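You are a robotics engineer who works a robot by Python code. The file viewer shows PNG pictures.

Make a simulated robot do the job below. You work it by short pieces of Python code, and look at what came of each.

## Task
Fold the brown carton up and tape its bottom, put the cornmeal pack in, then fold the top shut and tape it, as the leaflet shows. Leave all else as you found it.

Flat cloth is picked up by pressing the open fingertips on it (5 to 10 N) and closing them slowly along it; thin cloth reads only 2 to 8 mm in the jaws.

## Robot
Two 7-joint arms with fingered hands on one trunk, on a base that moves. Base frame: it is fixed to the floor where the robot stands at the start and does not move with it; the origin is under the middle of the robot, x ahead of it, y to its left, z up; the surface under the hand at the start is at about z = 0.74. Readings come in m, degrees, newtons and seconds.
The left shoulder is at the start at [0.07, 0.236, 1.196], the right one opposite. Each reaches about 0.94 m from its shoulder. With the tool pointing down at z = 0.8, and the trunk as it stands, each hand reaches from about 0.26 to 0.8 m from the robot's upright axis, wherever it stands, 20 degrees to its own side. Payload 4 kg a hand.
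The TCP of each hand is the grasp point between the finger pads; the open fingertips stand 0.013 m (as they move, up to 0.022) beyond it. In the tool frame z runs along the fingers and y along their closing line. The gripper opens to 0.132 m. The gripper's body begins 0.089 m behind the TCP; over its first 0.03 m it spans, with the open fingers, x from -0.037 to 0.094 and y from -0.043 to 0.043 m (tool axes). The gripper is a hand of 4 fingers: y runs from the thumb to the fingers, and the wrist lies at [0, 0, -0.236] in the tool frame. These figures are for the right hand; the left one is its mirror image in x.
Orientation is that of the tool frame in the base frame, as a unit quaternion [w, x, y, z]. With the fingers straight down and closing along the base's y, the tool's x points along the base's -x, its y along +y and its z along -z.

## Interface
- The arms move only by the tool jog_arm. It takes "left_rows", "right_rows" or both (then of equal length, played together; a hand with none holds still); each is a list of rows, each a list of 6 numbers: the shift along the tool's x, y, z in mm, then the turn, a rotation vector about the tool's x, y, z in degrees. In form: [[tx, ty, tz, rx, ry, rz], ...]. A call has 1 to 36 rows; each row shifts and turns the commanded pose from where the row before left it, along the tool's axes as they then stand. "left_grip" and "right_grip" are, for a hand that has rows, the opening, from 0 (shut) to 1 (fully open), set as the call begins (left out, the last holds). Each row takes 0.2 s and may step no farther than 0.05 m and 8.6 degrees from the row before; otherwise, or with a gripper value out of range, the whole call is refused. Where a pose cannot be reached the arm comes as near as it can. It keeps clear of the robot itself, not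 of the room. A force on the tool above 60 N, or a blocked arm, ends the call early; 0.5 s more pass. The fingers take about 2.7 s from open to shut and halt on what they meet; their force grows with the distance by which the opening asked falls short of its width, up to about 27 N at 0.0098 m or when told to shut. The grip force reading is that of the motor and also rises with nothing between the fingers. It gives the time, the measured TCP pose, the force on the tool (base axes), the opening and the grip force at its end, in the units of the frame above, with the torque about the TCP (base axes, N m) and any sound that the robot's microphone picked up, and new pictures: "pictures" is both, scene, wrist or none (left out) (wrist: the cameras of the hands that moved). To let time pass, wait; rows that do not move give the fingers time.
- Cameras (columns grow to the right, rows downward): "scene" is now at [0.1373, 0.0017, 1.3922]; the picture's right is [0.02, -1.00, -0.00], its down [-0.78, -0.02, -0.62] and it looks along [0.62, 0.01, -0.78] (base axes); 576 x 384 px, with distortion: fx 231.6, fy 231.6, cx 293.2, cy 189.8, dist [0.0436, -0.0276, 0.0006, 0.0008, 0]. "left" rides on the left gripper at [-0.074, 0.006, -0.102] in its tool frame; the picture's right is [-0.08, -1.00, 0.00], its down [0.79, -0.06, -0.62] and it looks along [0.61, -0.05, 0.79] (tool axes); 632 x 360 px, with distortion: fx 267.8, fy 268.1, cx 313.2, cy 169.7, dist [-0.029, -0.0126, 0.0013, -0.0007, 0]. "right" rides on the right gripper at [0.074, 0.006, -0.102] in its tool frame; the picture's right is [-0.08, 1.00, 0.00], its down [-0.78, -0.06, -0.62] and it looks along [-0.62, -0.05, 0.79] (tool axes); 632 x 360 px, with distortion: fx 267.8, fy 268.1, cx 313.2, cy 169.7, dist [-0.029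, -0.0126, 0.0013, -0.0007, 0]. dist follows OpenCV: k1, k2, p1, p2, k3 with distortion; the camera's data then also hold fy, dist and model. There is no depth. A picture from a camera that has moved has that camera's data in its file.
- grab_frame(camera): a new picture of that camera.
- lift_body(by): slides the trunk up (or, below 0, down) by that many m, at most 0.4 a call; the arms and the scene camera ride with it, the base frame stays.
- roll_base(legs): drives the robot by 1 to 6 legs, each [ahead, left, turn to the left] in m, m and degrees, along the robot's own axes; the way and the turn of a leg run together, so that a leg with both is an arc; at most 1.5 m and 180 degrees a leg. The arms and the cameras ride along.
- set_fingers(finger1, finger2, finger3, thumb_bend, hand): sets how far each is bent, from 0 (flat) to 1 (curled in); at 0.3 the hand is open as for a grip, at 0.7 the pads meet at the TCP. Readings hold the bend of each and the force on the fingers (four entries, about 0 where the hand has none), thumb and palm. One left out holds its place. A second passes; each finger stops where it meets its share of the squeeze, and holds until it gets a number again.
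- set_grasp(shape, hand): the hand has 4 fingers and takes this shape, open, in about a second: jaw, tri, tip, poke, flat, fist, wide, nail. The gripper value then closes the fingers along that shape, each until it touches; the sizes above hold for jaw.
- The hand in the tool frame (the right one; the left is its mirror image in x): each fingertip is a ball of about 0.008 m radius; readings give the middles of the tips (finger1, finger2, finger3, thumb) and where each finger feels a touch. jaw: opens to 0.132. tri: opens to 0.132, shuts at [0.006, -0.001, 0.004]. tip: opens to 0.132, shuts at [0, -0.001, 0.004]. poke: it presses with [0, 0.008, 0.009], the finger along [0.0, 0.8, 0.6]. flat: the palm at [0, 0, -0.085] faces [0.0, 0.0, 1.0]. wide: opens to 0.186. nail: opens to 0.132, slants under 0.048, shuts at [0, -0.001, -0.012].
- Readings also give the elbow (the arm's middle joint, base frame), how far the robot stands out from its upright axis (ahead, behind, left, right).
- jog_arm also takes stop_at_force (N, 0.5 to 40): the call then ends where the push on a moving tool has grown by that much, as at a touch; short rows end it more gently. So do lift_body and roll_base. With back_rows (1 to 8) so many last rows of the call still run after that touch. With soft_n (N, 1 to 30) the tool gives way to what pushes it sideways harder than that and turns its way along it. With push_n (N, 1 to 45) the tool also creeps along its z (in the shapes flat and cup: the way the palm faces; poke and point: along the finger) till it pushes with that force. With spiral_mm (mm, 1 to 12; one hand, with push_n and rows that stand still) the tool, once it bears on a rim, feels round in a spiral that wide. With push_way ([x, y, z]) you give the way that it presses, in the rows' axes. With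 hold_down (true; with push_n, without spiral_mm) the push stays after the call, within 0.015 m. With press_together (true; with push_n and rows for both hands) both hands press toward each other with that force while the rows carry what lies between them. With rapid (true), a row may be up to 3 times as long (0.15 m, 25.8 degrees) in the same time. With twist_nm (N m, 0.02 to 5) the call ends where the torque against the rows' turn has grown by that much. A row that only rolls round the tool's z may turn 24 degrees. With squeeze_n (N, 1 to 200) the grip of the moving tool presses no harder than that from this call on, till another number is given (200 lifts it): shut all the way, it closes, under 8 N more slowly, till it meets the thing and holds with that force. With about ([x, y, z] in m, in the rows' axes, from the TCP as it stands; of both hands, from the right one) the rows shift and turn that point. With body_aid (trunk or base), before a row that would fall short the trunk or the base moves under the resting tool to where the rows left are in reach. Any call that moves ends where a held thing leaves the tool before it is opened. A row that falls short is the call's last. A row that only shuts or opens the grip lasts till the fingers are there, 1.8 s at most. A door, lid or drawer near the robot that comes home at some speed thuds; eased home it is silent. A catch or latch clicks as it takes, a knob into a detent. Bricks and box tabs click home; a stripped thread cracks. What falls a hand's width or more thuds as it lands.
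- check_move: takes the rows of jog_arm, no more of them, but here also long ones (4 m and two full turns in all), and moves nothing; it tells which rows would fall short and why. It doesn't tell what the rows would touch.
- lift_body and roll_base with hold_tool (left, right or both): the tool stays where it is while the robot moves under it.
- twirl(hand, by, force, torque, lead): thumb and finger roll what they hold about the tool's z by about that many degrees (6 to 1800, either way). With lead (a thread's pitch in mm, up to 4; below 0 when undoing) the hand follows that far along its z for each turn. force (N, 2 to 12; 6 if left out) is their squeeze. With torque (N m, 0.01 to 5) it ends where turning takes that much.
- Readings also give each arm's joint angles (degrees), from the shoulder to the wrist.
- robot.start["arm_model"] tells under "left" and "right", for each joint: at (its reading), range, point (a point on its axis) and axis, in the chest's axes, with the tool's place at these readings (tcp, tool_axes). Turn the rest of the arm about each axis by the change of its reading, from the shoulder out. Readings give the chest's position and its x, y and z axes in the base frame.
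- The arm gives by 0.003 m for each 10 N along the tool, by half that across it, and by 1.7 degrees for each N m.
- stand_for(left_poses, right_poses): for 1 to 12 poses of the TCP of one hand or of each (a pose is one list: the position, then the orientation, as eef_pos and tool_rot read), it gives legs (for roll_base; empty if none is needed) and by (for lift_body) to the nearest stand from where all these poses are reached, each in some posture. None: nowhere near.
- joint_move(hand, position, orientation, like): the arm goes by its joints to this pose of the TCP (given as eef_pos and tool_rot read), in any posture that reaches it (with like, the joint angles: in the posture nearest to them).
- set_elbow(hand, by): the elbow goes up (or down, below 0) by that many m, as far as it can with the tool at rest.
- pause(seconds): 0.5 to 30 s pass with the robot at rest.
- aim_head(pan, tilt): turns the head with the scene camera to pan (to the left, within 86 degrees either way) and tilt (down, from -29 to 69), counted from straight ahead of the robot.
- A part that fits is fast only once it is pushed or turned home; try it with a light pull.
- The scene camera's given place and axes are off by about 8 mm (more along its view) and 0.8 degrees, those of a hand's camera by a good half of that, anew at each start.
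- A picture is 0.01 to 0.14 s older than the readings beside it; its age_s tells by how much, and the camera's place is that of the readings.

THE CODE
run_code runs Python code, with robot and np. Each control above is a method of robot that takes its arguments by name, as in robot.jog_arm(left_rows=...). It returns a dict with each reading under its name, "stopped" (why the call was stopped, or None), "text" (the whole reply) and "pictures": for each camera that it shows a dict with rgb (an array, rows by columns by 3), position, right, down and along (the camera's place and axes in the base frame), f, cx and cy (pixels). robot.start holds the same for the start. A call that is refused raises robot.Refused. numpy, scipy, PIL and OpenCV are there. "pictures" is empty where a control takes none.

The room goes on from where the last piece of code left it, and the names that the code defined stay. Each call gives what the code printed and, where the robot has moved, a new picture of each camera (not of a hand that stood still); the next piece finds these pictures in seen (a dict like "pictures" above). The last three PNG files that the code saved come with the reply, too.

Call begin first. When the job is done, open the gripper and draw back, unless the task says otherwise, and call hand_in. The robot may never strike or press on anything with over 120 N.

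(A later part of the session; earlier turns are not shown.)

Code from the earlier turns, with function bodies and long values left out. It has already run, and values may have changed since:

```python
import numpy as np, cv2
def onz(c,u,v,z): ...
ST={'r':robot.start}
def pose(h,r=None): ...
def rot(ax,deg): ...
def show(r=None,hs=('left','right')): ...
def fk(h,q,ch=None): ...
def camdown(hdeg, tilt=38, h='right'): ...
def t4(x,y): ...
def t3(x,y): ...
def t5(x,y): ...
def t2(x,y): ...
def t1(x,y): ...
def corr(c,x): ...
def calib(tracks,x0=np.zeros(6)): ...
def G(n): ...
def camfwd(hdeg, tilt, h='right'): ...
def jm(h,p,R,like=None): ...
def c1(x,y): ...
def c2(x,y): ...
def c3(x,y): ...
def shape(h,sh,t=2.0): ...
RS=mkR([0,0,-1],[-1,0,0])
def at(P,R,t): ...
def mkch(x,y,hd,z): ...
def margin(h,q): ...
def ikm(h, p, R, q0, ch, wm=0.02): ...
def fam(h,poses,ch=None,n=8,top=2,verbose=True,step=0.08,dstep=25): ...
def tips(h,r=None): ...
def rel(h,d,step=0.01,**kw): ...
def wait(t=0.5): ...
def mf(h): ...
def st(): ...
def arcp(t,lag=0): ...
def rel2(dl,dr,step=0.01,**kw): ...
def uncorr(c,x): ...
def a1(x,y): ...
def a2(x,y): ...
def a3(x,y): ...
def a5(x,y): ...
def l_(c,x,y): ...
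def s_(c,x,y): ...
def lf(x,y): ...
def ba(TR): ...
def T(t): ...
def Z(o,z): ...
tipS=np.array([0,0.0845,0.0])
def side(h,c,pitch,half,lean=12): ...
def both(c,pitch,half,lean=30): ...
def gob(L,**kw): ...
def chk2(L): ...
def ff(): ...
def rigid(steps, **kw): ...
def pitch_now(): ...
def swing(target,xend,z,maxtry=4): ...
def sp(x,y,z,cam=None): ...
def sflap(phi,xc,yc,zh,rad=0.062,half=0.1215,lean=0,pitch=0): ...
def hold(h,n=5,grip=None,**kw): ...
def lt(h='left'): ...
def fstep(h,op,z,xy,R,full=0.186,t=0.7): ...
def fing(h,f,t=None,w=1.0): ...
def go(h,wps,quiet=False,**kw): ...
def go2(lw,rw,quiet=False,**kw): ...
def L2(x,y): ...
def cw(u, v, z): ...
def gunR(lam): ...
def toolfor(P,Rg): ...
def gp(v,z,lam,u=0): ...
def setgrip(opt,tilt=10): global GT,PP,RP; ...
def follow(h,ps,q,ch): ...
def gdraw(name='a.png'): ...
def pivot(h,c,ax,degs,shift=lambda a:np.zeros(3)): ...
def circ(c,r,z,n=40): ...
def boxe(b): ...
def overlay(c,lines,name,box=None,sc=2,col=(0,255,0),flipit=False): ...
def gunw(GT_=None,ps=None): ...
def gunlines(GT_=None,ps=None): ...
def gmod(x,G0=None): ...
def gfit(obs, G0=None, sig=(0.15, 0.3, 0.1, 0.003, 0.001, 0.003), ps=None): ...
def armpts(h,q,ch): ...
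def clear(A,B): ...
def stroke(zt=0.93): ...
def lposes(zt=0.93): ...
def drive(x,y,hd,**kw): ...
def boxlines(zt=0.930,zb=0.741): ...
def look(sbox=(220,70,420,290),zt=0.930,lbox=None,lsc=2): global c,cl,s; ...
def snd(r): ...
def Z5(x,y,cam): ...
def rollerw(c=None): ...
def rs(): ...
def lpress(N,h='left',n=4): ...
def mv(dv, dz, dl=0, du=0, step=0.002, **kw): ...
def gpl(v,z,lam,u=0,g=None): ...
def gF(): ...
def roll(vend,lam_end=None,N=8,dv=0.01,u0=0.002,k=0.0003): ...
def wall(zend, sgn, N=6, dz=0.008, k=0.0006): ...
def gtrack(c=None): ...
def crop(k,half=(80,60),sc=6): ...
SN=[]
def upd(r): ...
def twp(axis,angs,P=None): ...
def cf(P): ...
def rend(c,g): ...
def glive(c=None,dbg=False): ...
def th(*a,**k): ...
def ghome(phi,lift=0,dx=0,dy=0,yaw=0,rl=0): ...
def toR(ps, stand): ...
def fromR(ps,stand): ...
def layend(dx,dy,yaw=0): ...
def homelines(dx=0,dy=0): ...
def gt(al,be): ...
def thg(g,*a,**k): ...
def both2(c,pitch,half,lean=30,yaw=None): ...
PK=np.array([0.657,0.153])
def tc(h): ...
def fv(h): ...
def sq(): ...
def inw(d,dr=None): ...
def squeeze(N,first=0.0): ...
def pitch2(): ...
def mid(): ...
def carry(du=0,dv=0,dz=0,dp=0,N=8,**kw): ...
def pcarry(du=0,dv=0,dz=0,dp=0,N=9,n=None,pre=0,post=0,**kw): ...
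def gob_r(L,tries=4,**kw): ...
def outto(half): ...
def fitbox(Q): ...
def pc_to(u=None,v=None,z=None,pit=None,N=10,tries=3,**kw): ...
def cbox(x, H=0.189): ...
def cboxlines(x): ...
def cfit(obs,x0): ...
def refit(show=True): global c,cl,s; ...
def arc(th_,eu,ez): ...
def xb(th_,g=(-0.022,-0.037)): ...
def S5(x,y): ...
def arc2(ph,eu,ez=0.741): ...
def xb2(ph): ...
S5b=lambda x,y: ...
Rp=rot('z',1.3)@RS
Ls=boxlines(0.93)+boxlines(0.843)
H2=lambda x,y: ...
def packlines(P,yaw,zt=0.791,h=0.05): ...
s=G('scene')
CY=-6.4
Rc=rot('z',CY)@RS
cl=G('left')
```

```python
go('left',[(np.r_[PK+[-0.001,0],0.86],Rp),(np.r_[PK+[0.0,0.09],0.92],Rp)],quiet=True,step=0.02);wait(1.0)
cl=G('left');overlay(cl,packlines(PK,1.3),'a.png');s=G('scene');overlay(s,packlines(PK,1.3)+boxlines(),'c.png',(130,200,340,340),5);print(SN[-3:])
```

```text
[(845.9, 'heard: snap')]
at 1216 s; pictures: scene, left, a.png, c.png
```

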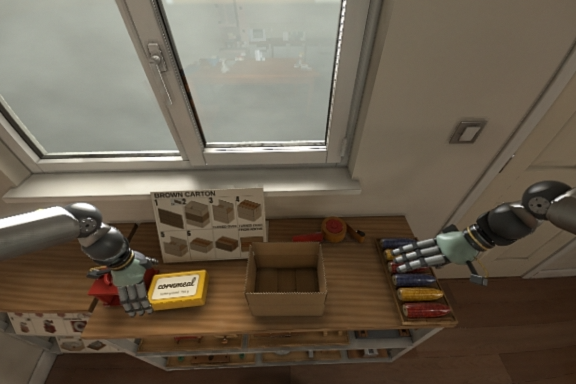

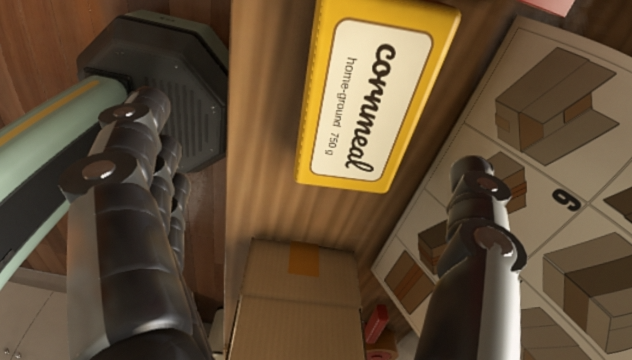

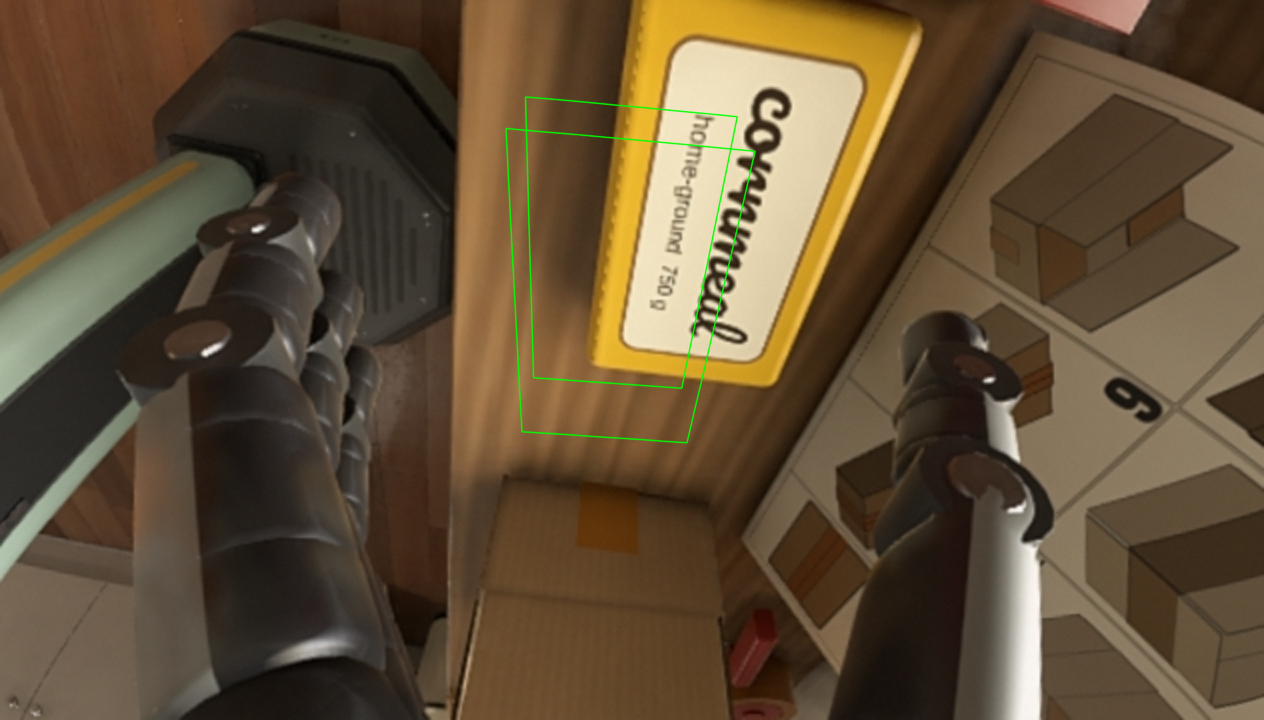

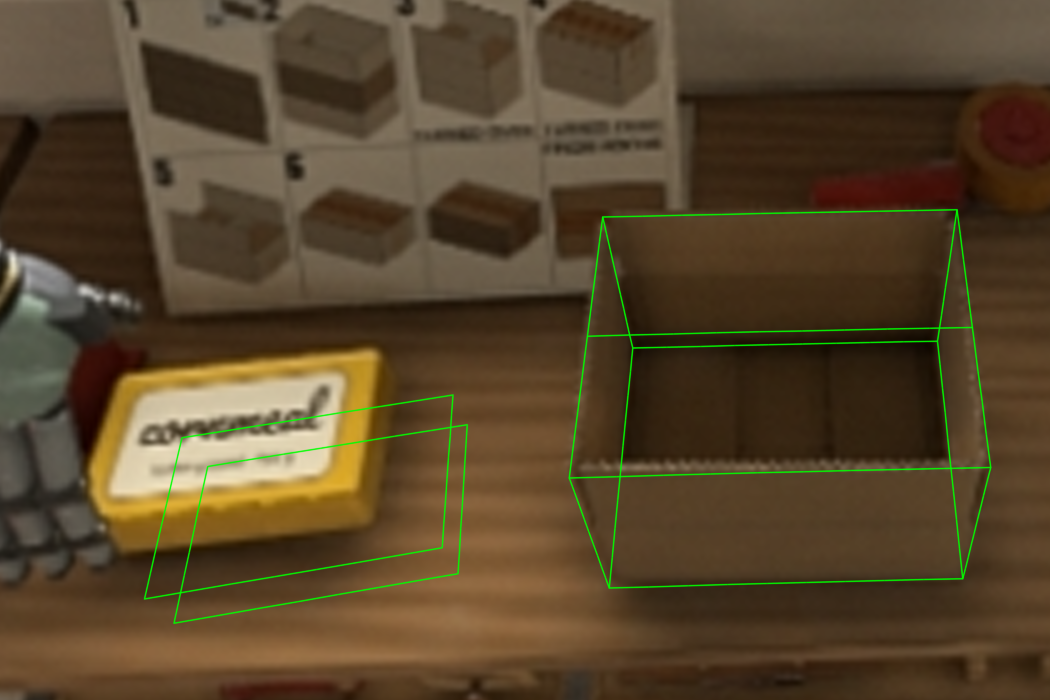

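```python
pts=[onz(cl,*H2(*p),0.789) for p in [(591,366),(777,387),(923,22),(634,2),(610,190),(850,200)]]
print(np.array(pts))
d1=pts[2]-pts[1];d2=pts[3]-pts[0];print(np.degrees(np.arctan2(-d1[0],d1[1])),np.degrees(np.arctan2(-d2[0],d2[1])))
PY=np.degrees(np.arctan2(-(d1+d2)[0],(d1+d2)[1]));e=(pts[0]+pts[1])/2;PK=(e+rot('z',PY)@np.array([0,0.0935,0]))[:2];print(PK,PY)
Rp=rot('z',PY)@RS
go('left',[(np.r_[PK+[0,0.03],0.87],Rp)],quiet=True,step=0.02);wait(1.0)
cl=G('left');overlay(cl,packlines(PK,PY),'a.png');s=G('scene');overlay(s,packlines(PK,PY),'c.png',(80,200,290,340),5)
```

```text
[[0.6466 0.1164 0.789 ]
 [0.7563 0.113  0.789 ]
 [0.7589 0.3031 0.789 ]
 [0.6502 0.296  0.789 ]
 [0.648  0.2223 0.789 ]
 [0.7566 0.2304 0.789 ]]
-0.7995163160123535 -1.1514492938429033
[0.703  0.2082] -0.9704850030557814
at 1219 s; pictures: scene, left, a.png, c.png
```

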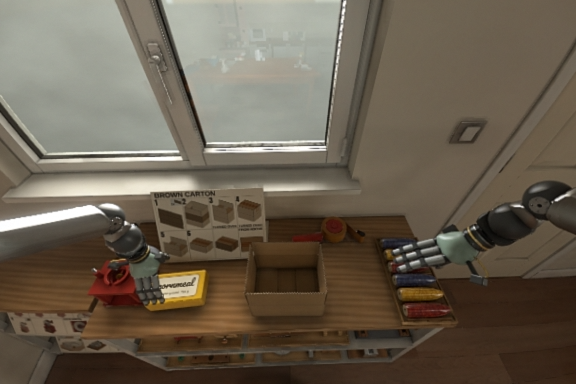

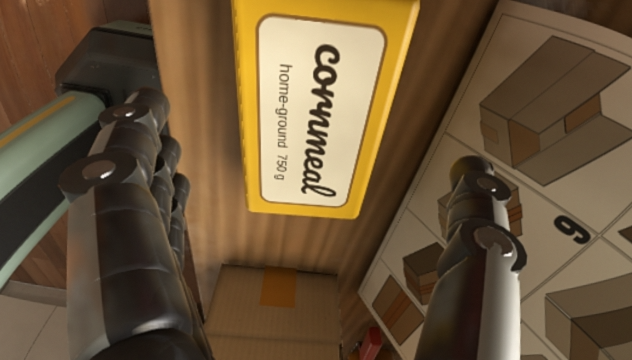

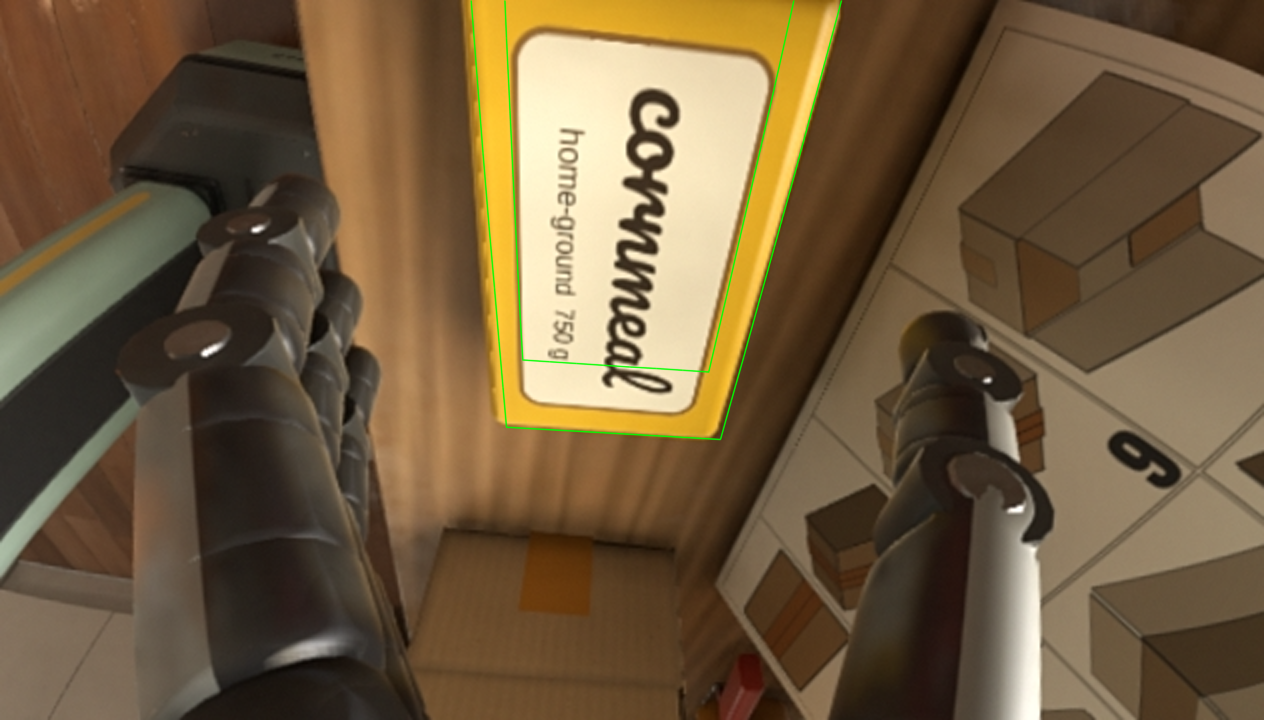

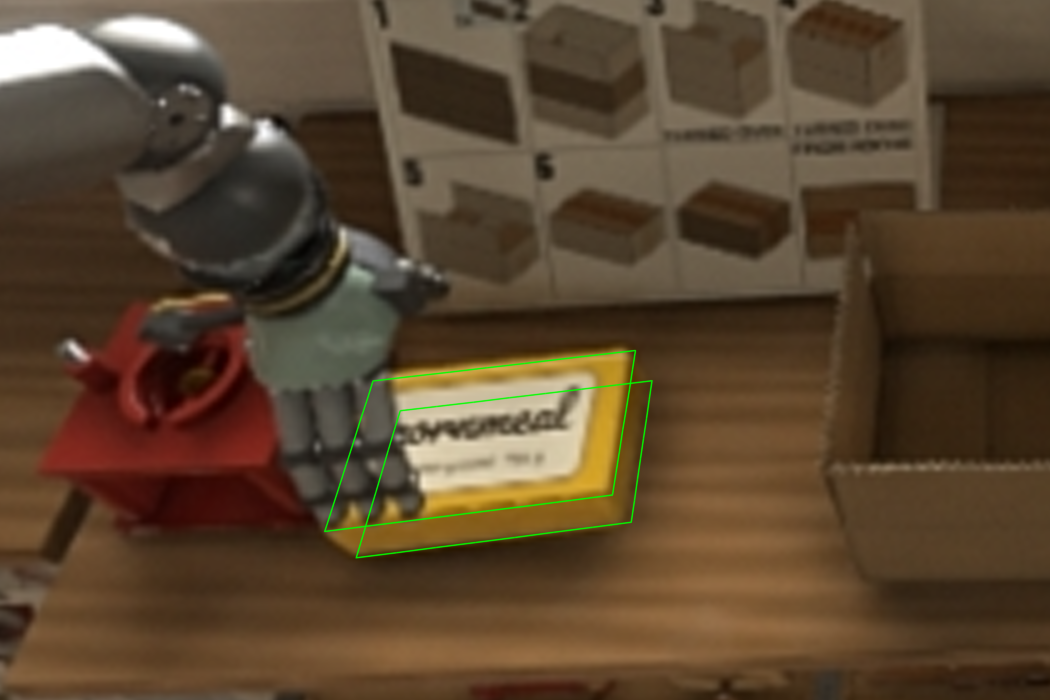

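```python
PK=PK+[-0.002,0]
go('left',[(np.r_[PK,0.82],Rp)],quiet=True,step=0.015,stop_at_force=4)
cl=G('left');overlay(cl,packlines(PK,PY),'b.png')
go('left',[(np.r_[PK,0.773],Rp)],step=0.005,stop_at_force=4);lt()
cl=G('left');overlay(cl,packlines(PK,PY),'a.png')
```

```text
L [0.7011 0.2061 0.7743] z [-0.01  0.   -1.  ] y [-1.    0.01  0.01] F [1.0, 0.0, 0.0] w 0.1319 gf 0.0 ff [0.0, 0.0, 0.0, 0.1, 0.3, 0.0]
[[0.6273, 0.2075, 0.7698], [0.7764, 0.2055, 0.7706]] w 0.1319 ff [0.0, 0.1, 0.0, 0.0, 0.2, 0.0] F [0.41, 0.01, 0.04] tcp [0.7011 0.206  0.7743]
at 1224 s; pictures: scene, left, b.png, a.png
```

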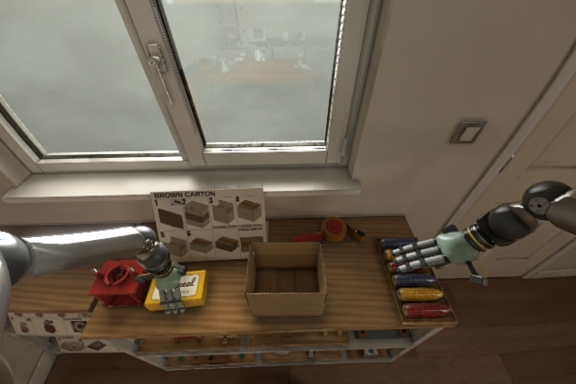

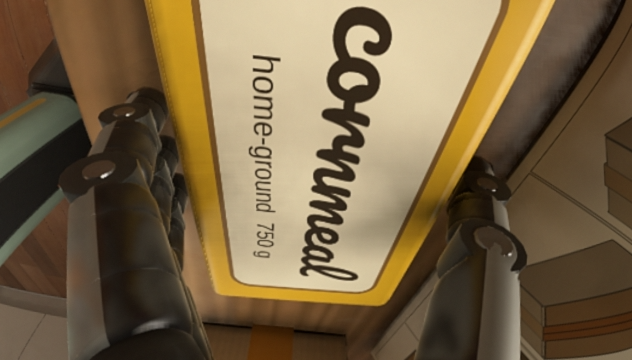

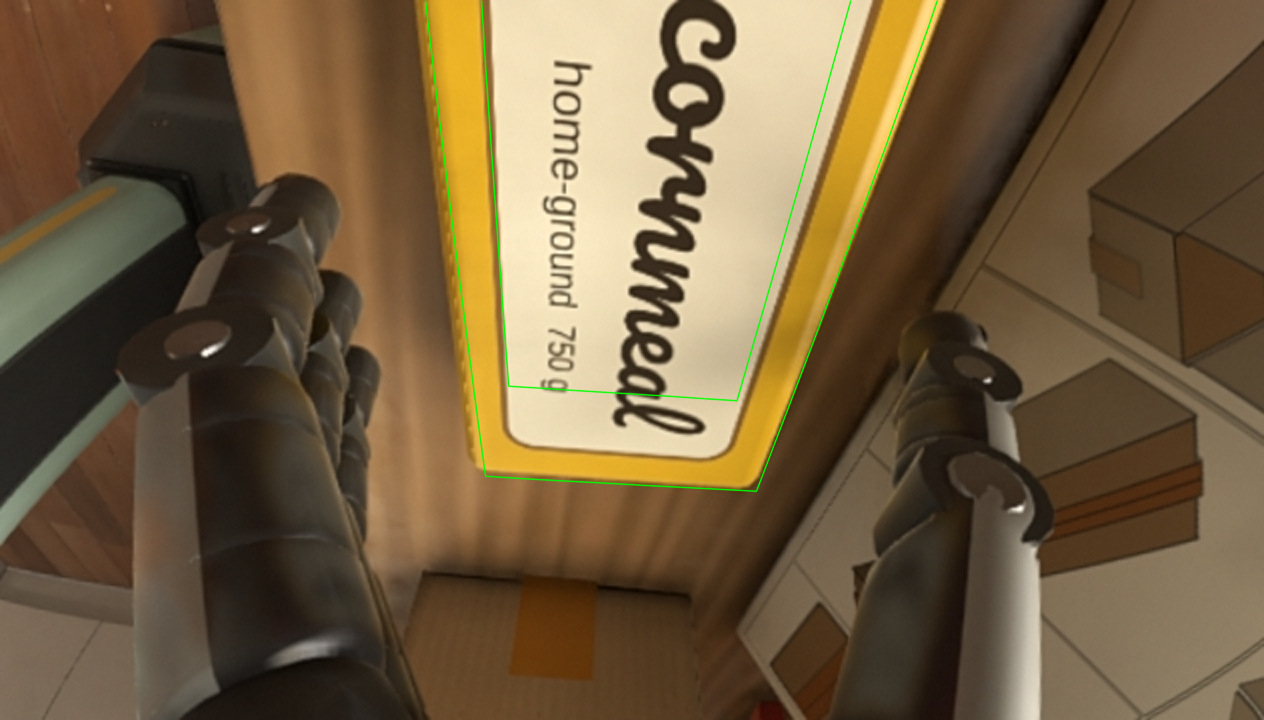

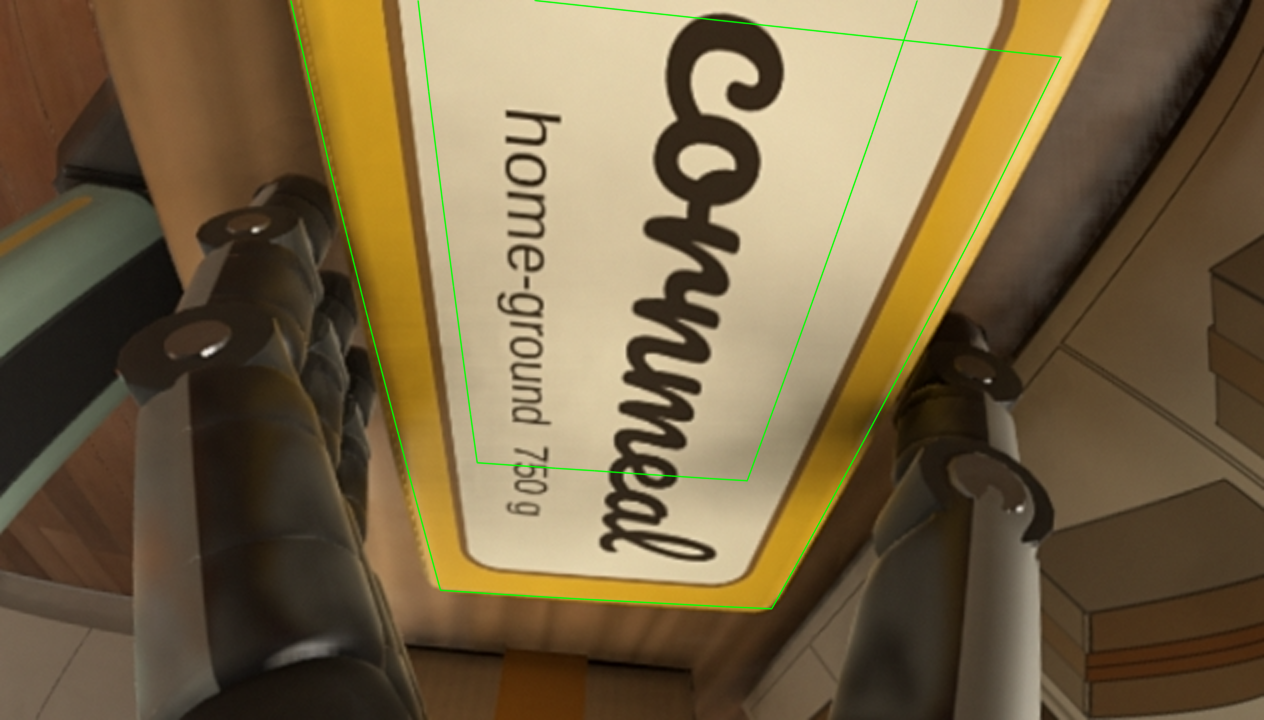

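```python
rel('left',[0,0.002,-0.001],quiet=True)
r=hold('left',6,grip=0.86,squeeze_n=200);r=hold('left',8,grip=0.66);lt();print(r['left_grip_force'],r['left_bend'])
r=rel('left',[0,0,0.02],step=0.003,quiet=True);lt();print(ST['r']['left_torque'])
```

```text
[[0.6404, 0.2075, 0.7681], [0.7625, 0.2071, 0.7676]] w 0.1049 ff [8.7, 9.8, 9.7, 0.1, 29.9, 0.0] F [1.5, 0.3, 0.37] tcp [0.7019 0.2073 0.7727]
27.2 [0.38, 0.38, 0.38, 0.38]
[[0.64, 0.208, 0.7879], [0.7621, 0.208, 0.7882]] w 0.1049 ff [9.2, 10.3, 10.1, 0.0, 29.6, 0.0] F [0.55, 0.14, -7.18] tcp [0.7014 0.208  0.7929]
[-0.05, 0.0, 0.01]
at 1232 s; pictures: scene, left
```

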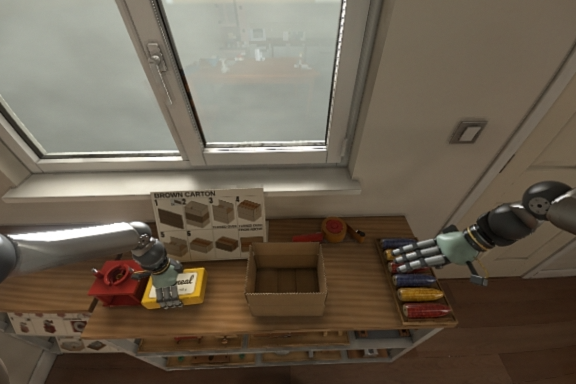

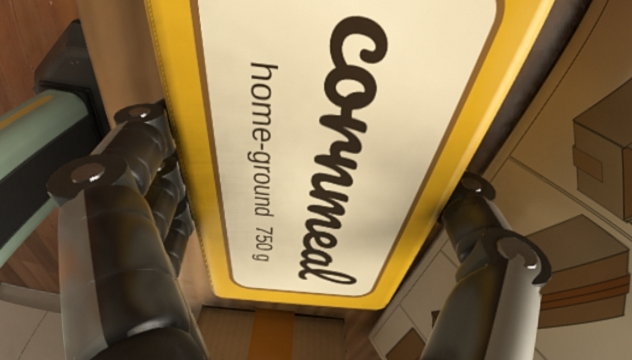

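```python
r=go('left',[(np.r_[PK+[-0.01,-0.02],0.86],Rp),(np.r_[PK+[-0.02,-0.05],0.99],Rp)],step=0.012,quiet=True);lt()
if not r['stopped']:
    r=go('left',[(cw(0,0.05,0.99),Rc),(cw(0,0,0.985),Rc)],step=0.015,dstep=2,quiet=True);lt()
print(ST['r']['left_torque'],cf(pose('left')[0]))
cl=G('left');s=G('scene');c=G('right');Ls=boxlines(0.93)
p,R=pose('left');PL=packlines(p[:2],CY,p[2]+0.019)
overlay(cl,Ls+PL,'a.png');overlay(s,Ls+PL,'c.png',(190,180,400,340),5);overlay(c,Ls+PL,'b.png')
```

```text
[[0.6182, 0.1606, 0.9843], [0.7403, 0.1596, 0.9854]] w 0.1048 ff [9.3, 10.3, 10.1, 0.0, 29.4, 0.0] F [-0.15, -0.36, -7.39] tcp [0.6796 0.1601 0.9897]
[[0.5958, -0.1719, 0.98], [0.7171, -0.1852, 0.9811]] w 0.1051 ff [8.9, 10.1, 10.5, 0.1, 29.5, 0.0] F [-0.09, -0.12, -7.74] tcp [ 0.6568 -0.1786  0.9854]
[-0.04, -0.03, 0.0] [ 0.0015 -0.0013  0.9854]
at 1243 s; pictures: scene, left, a.png, c.png, b.png
```

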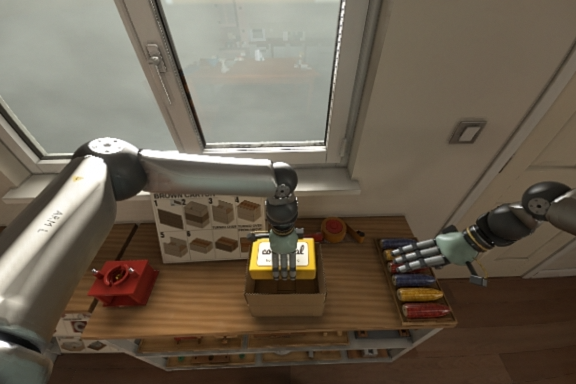

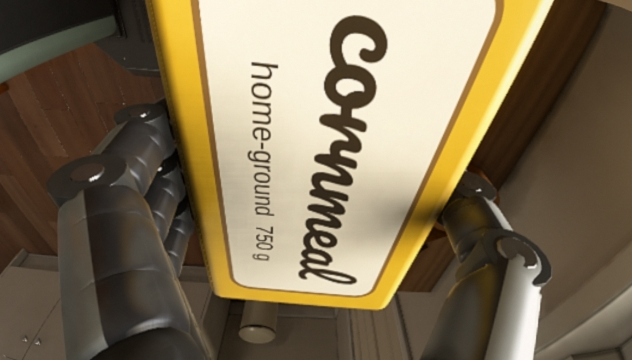

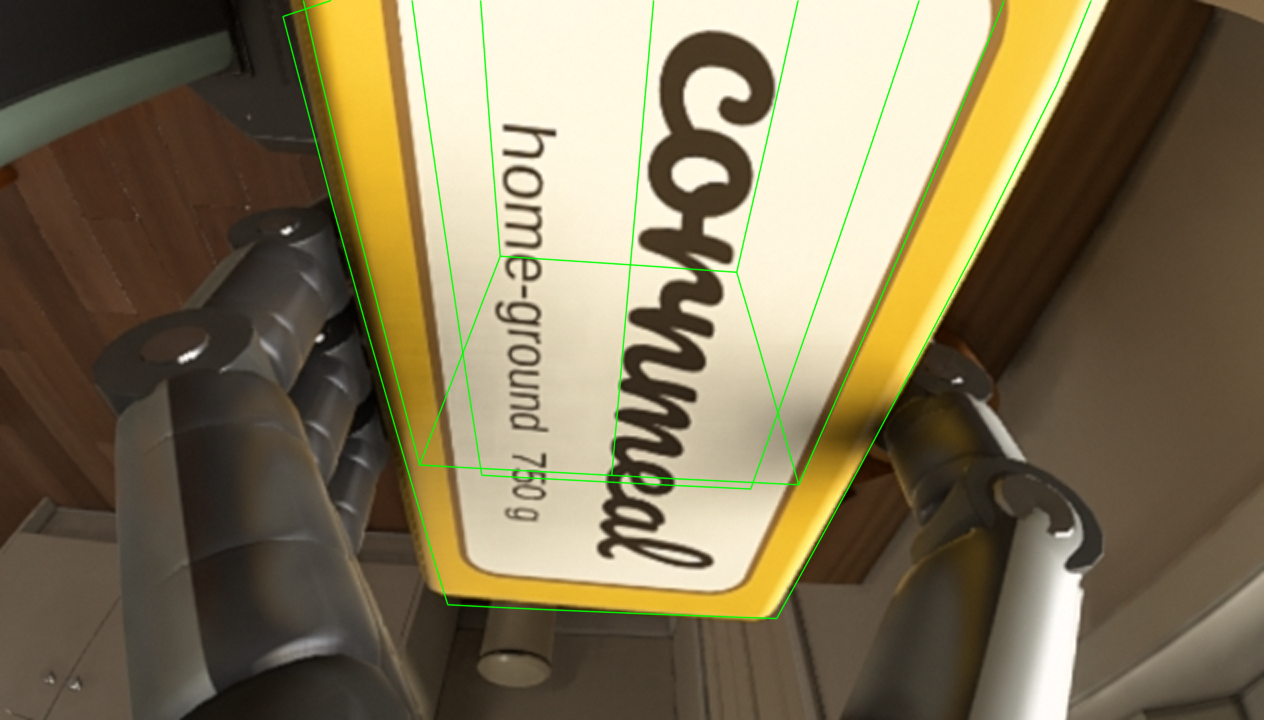

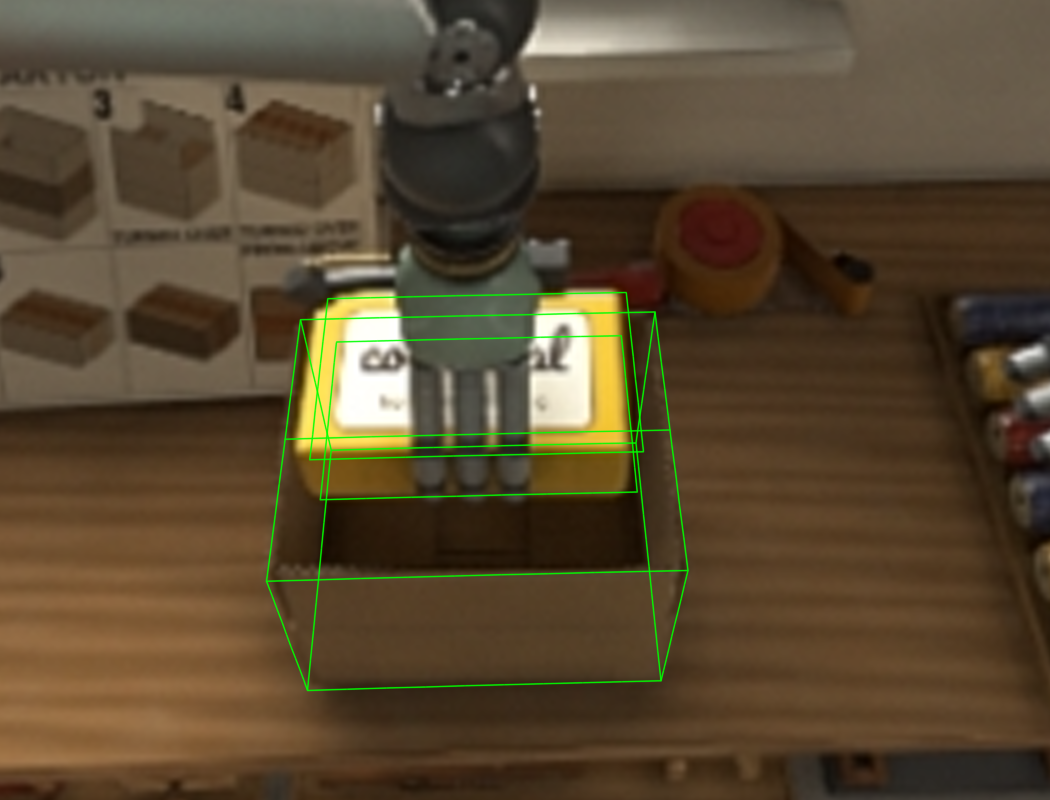

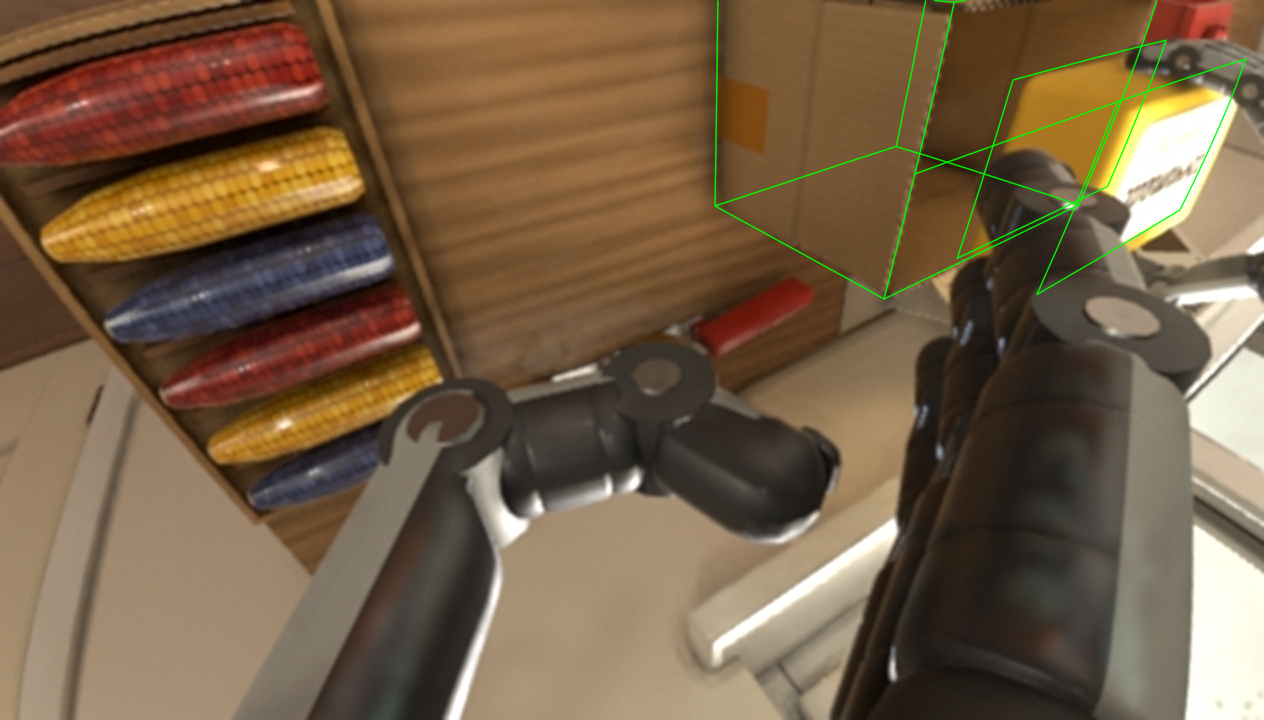

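```python
r=go('left',[(cw(0.0005,-0.003,0.975),Rc),(cw(0.0005,-0.003,0.87),Rc)],step=0.005,stop_at_force=3);lt();print(cf(pose('left')[0]),ST['r']['left_torque'])
cl=G('left');s=G('scene');c=G('right');Ls=boxlines(0.93)
overlay(s,Ls,'c.png',(190,180,400,340),5);overlay(c,Ls,'b.png')
```

```text
L [ 0.6541 -0.181   0.8694] z [-0.    0.01 -1.  ] y [-0.99  0.11  0.  ] F [0.3, -0.6, -6.8] w 0.1051 gf 27.1 ff [8.9, 10.1, 10.4, 0.0, 29.3, 0.1]
[[0.5931, -0.1747, 0.8643], [0.7146, -0.1868, 0.8656]] w 0.1051 ff [8.9, 10.2, 10.4, 0.0, 29.3, 0.0] F [-0.3, 0.12, -7.07] tcp [ 0.6542 -0.1808  0.8698]
[-0.0009 -0.0038  0.8698] [0.01, -0.01, -0.01]
at 1249 s; pictures: scene, left, c.png, b.png
```

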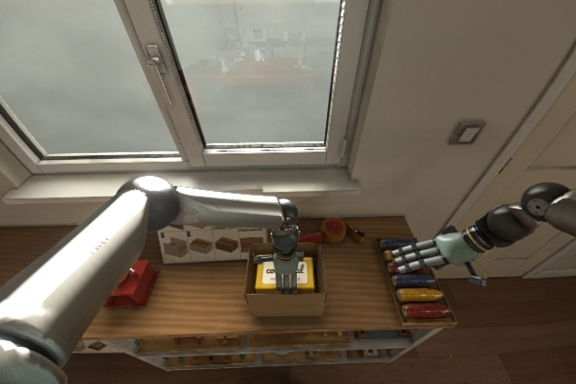

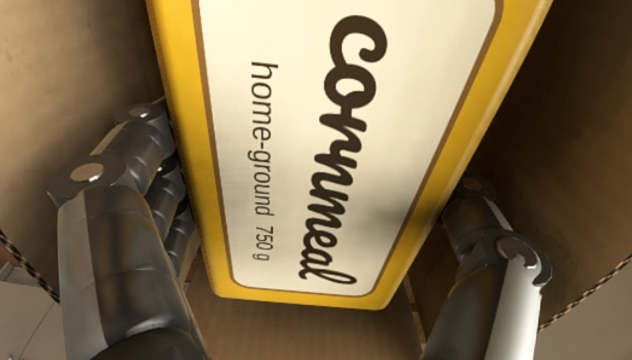

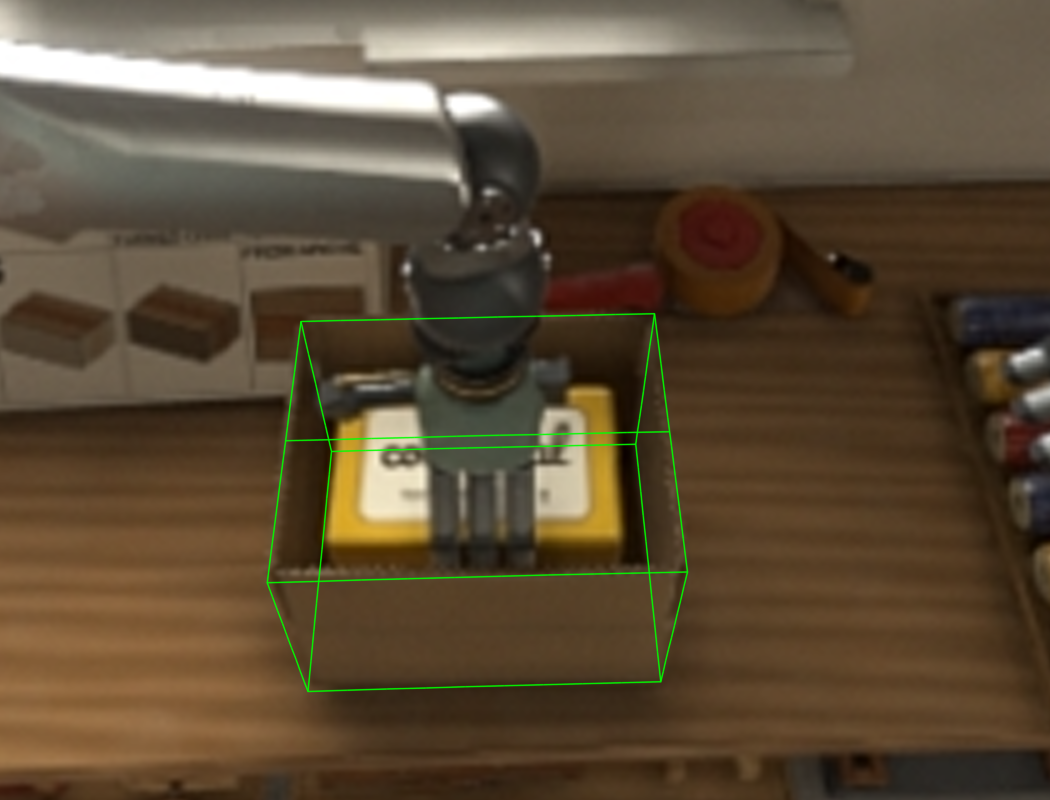

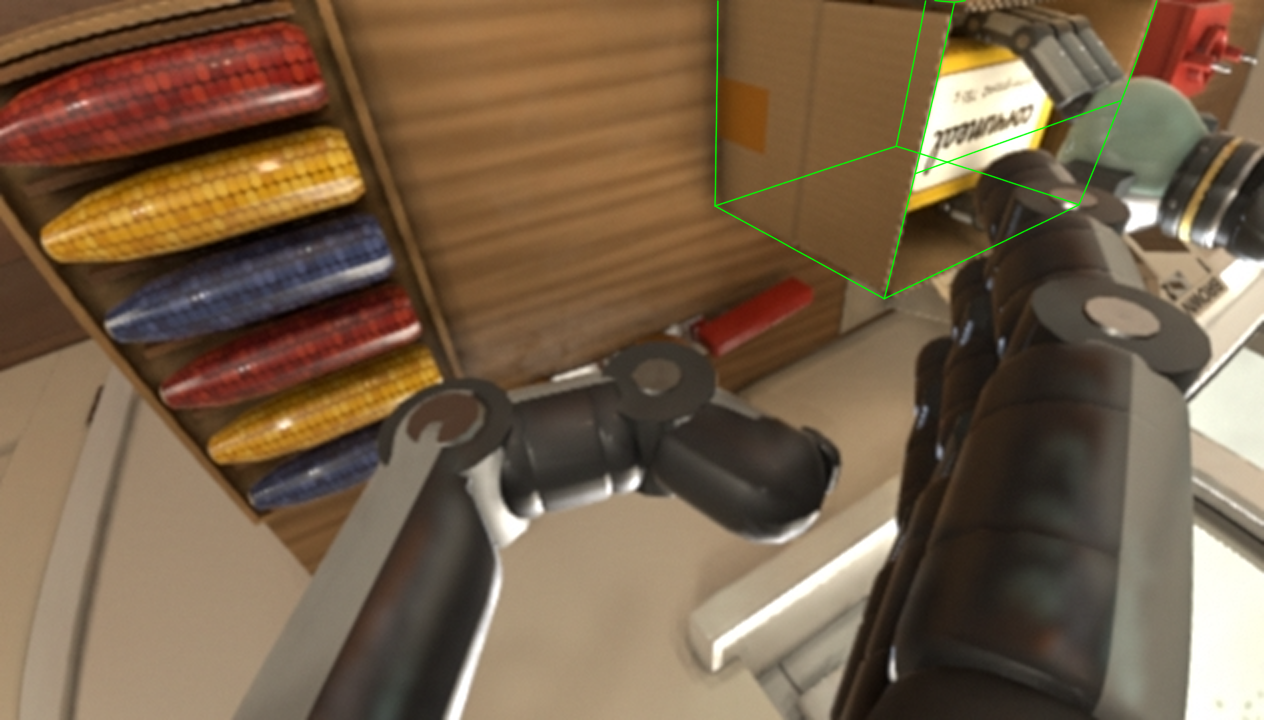

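```python
r=go('left',[(cw(0.0005,-0.003,0.80),Rc)],step=0.005,stop_at_force=3,quiet=True);lt()
if not r['stopped']:
    r=go('left',[(cw(0.0005,-0.003,0.772),Rc)],step=0.002,stop_at_force=5,quiet=True);lt()
print(cf(pose('left')[0]),ST['r']['left_torque'])
```

```text
[[0.5947, -0.1733, 0.7943], [0.7162, -0.1854, 0.7962]] w 0.1051 ff [8.6, 10.0, 10.9, 0.1, 29.3, 0.0] F [0.09, 0.08, -7.38] tcp [ 0.6558 -0.1794  0.8001]
STOPPED: stopped in row 12 (left hand): the force on the tool changed by as much as was asked; the commanded pose now l
[[0.5955, -0.1737, 0.7769], [0.7169, -0.1868, 0.777]] w 0.1046 ff [8.5, 10.0, 11.0, 0.0, 29.2, 0.0] F [0.16, -0.13, -6.15] tcp [ 0.6566 -0.1803  0.7818]
[ 0.0015 -0.003   0.7818] [0.05, 0.09, -0.05]
at 1256 s; pictures: scene, left
```

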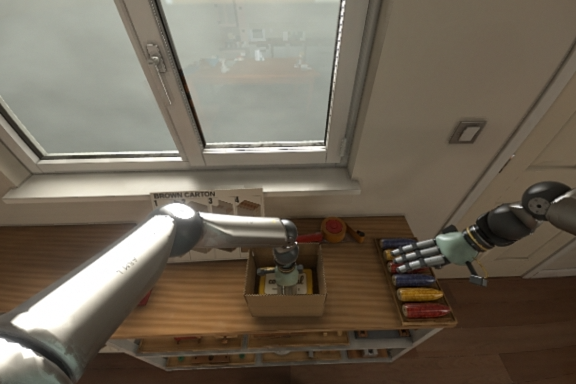

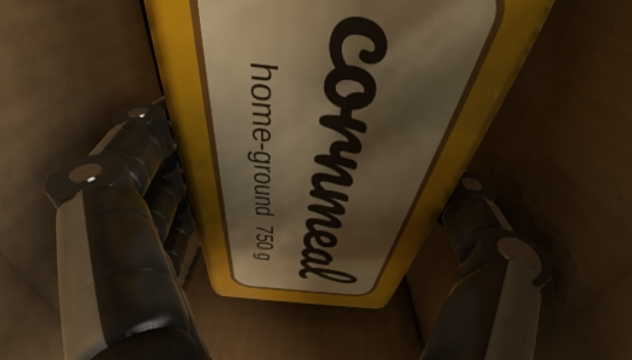

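```python
lpress(-0.5);
r=hold('left',8,grip=0.88);lt()
r=go('left',[(cw(0.0005,-0.003,0.82),Rc)],step=0.004,stop_at_force=3,quiet=True);lt()
if not r['stopped']:
    r=hold('left',5,grip=0.6)
    r=go('left',[(cw(0.0005,-0.003,0.98),Rc)],step=0.015,quiet=True);lt()
    r=go('left',[(cw(0.0,0.07,1.02),Rc)],step=0.02,quiet=True,grip=1.0);wait(1)
cl=G('left');s=G('scene');Ls=boxlines(0.93)
overlay(s,Ls,'c.png',(190,180,400,340),5);overlay(cl,Ls,'b.png')
```

```text
press [0.2, 0.19, -0.8]
[[0.5893, -0.1716, 0.7769], [0.7225, -0.1877, 0.7758]] w 0.1156 ff [0.0, 0.0, 0.0, 0.0, 0.1, 0.0] F [0.12, 0.16, 0.12] tcp [ 0.656  -0.1798  0.7809]
[[0.5872, -0.1722, 0.812], [0.7205, -0.1869, 0.8156]] w 0.1156 ff [0.0, 0.0, 0.0, 0.1, 0.0, 0.0] F [0.25, -0.5, 0.2] tcp [ 0.6538 -0.1796  0.8184]
[[0.6094, -0.1746, 0.9774], [0.7054, -0.1853, 0.9794]] w 0.0781 ff [0.1, 0.1, 0.0, 0.0, 0.0, 0.0] F [-0.12, 0.09, -0.28] tcp [ 0.6559 -0.1799  0.9821]
at 1273 s; pictures: scene, left, c.png, b.png
```

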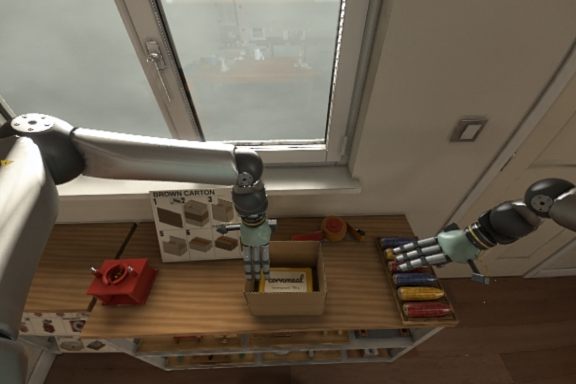

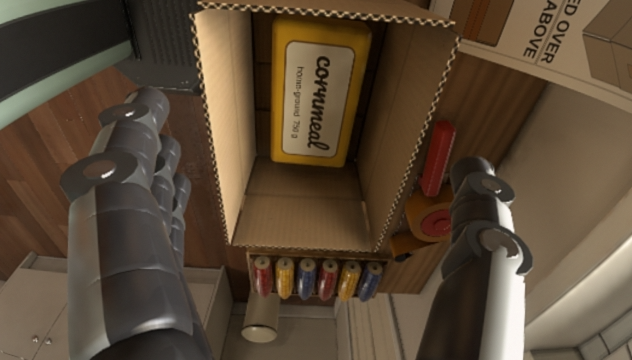

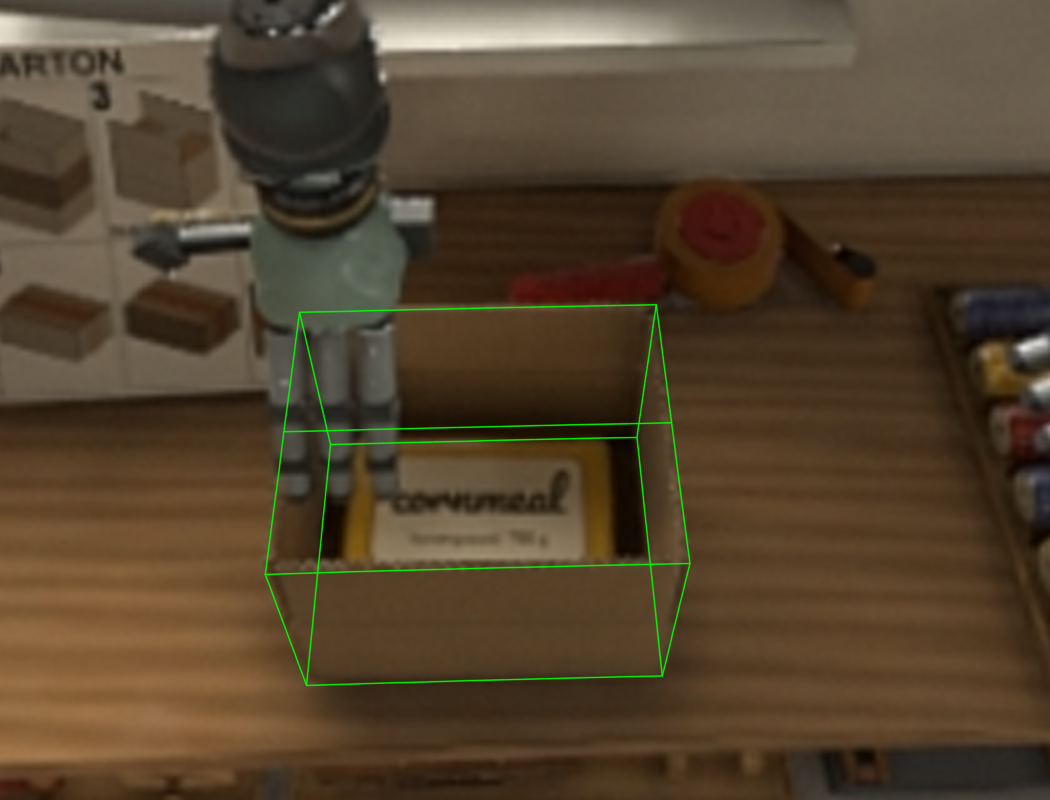

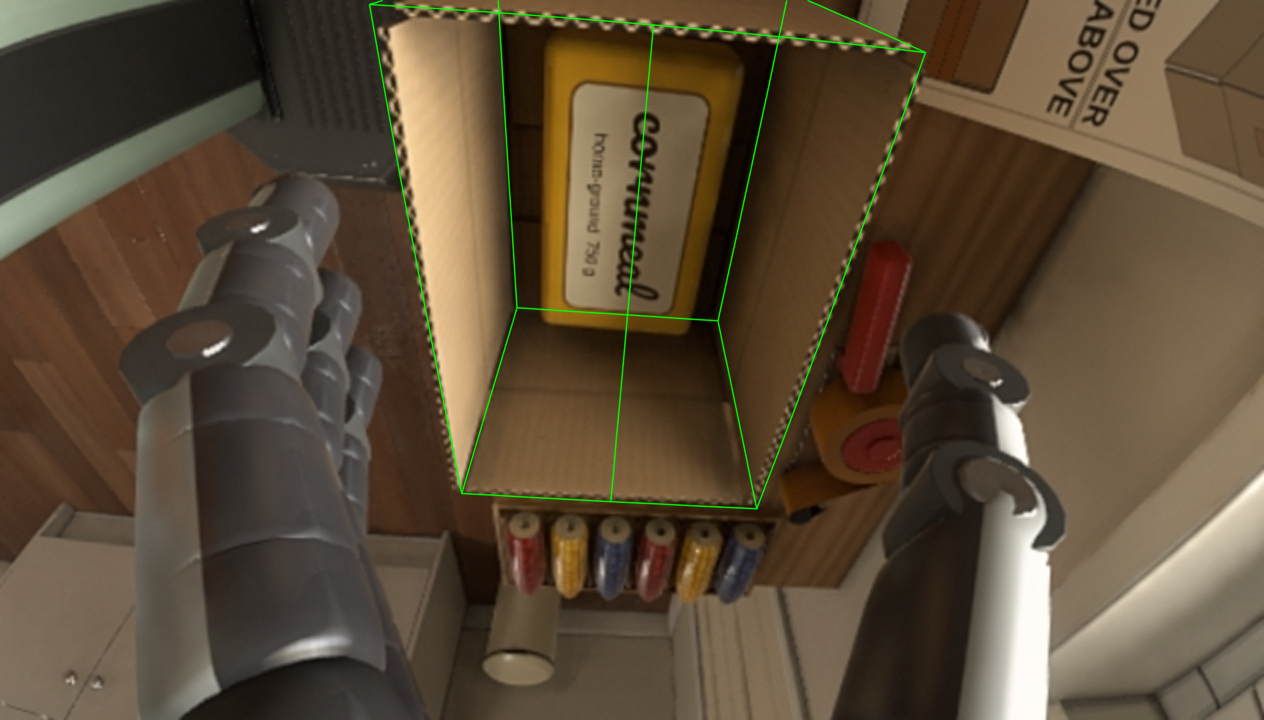

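```python
ZH=0.845
def sflap2(phi,rad=0.065,half=0.1215,lean=-8,du=0.010):
    f=np.radians(phi);d=half-rad*np.sin(f)+0.009*np.cos(f);z=ZH+rad*np.cos(f)+0.009*np.sin(f)
    return both2(cw(du,0,z),0,d,lean)
print(tipS)
seq=[both2(cw(0.01,0,0.99),0,0.16,-8)]+[sflap2(f) for f in(-12,30,60,90,115)]
for stand in [(0.169,-0.131,-7.6,1.40),(0.169,-0.131,-7.6,1.34),(0.12,-0.118,-6.4,1.34),(0.085,-0.113,-6.4,1.30),(0.085,-0.113,-6.4,1.35)]:
    print(stand)
    for i,h in enumerate(('left','right')):
        m,Q=follow(h,[q[i] for q in seq],ST['r'][h+'_joint angles'],mkch(*stand));print('  ',h,round(m,1),Q[0].round(0),Q[-1].round(0),fk(h,Q[-1],mkch(*stand))[2][3].round(2))
```

```text
[0.     0.0845 0.    ]
(0.169, -0.131, -7.6, 1.4)
   left 16.9 [ 104.   37. -127.  105.  -67.    0.   67.] [  78.   18. -122.   81.  -61.   -9.   67.] [0.6  0.13 1.32]
   right 17.9 [ 103.   31. -127.  103.  -66.    2.   68.] [  78.   13. -122.   78.  -61.   -7.   67.] [ 0.53 -0.47  1.32]
(0.169, -0.131, -7.6, 1.34)
   left 15.2 [ 113.   37. -129.  109.  -69.    7.   69.] [  88.   20. -124.   91.  -63.   -5.   72.] [0.61 0.14 1.31]
   right 16.8 [ 113.   31. -128.  107.  -67.    9.   70.] [  88.   14. -124.   87.  -63.   -3.   73.] [ 0.54 -0.48  1.31]
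(0.12, -0.118, -6.4, 1.34)
   left 16.0 [ 111.   29. -128.   96.  -68.   12.   63.] [  87.   13. -124.   77.  -63.    1.   65.] [0.56 0.13 1.3 ]
   right 16.1 [ 111.   29. -128.   96.  -68.   12.   63.] [  87.   13. -124.   76.  -63.    1.   65.] [ 0.5  -0.45  1.3 ]
(0.085, -0.113, -6.4, 1.3)
   left 14.8 [ 114.   25. -130.   88.  -69.   19.   58.] [  91.   11. -125.   72.  -64.    8.   62.] [0.53 0.12 1.29]
   right 14.8 [ 114.   26. -130.   88.  -69.   19.   58.] [  91.   11. -125.   72.  -64.    8.   62.] [ 0.47 -0.43  1.29]
(0.085, -0.113, -6.4, 1.35)
   left 16.1 [ 107.   26. -128.   86.  -68.   14.   58.] [  84.    9. -123.   64.  -63.    5.   58.] [0.52 0.11 1.3 ]
   right 16.1 [ 107.   26. -128.   86.  -68.   14.   58.] [  84.   10. -123.   64.  -63.    5.   58.] [ 0.46 -0.42  1.3 ]
at 1273 s; pictures: none, as the robot has not moved
```

```python
fing('left',0.2,1.0,0.5)
a,b=both2(cw(0.01,0,1.0),0,0.16,-8)
go2([a],[b],quiet=True);wait()
gob_r([sflap2(-15)],step=0.01,stop_at_force=4);sq()
c=G('right');cl=G('left');s=G('scene');Ls=boxlines(0.93)
overlay(s,Ls,'c.png',(170,170,410,340),4);overlay(cl,Ls,'b.png');overlay(c,Ls,'a.png')
```

```text
L [0.0103 0.1481 0.9042] [-0.3  0.4  0. ] [0.1, 0.0, 0.1] | R [ 0.0106 -0.1496  0.9049] [ 0.3 -0.2  0. ] [0.0, 0.1, 0.1]
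at 1285 s; pictures: scene, right, left, c.png, b.png, a.png
```

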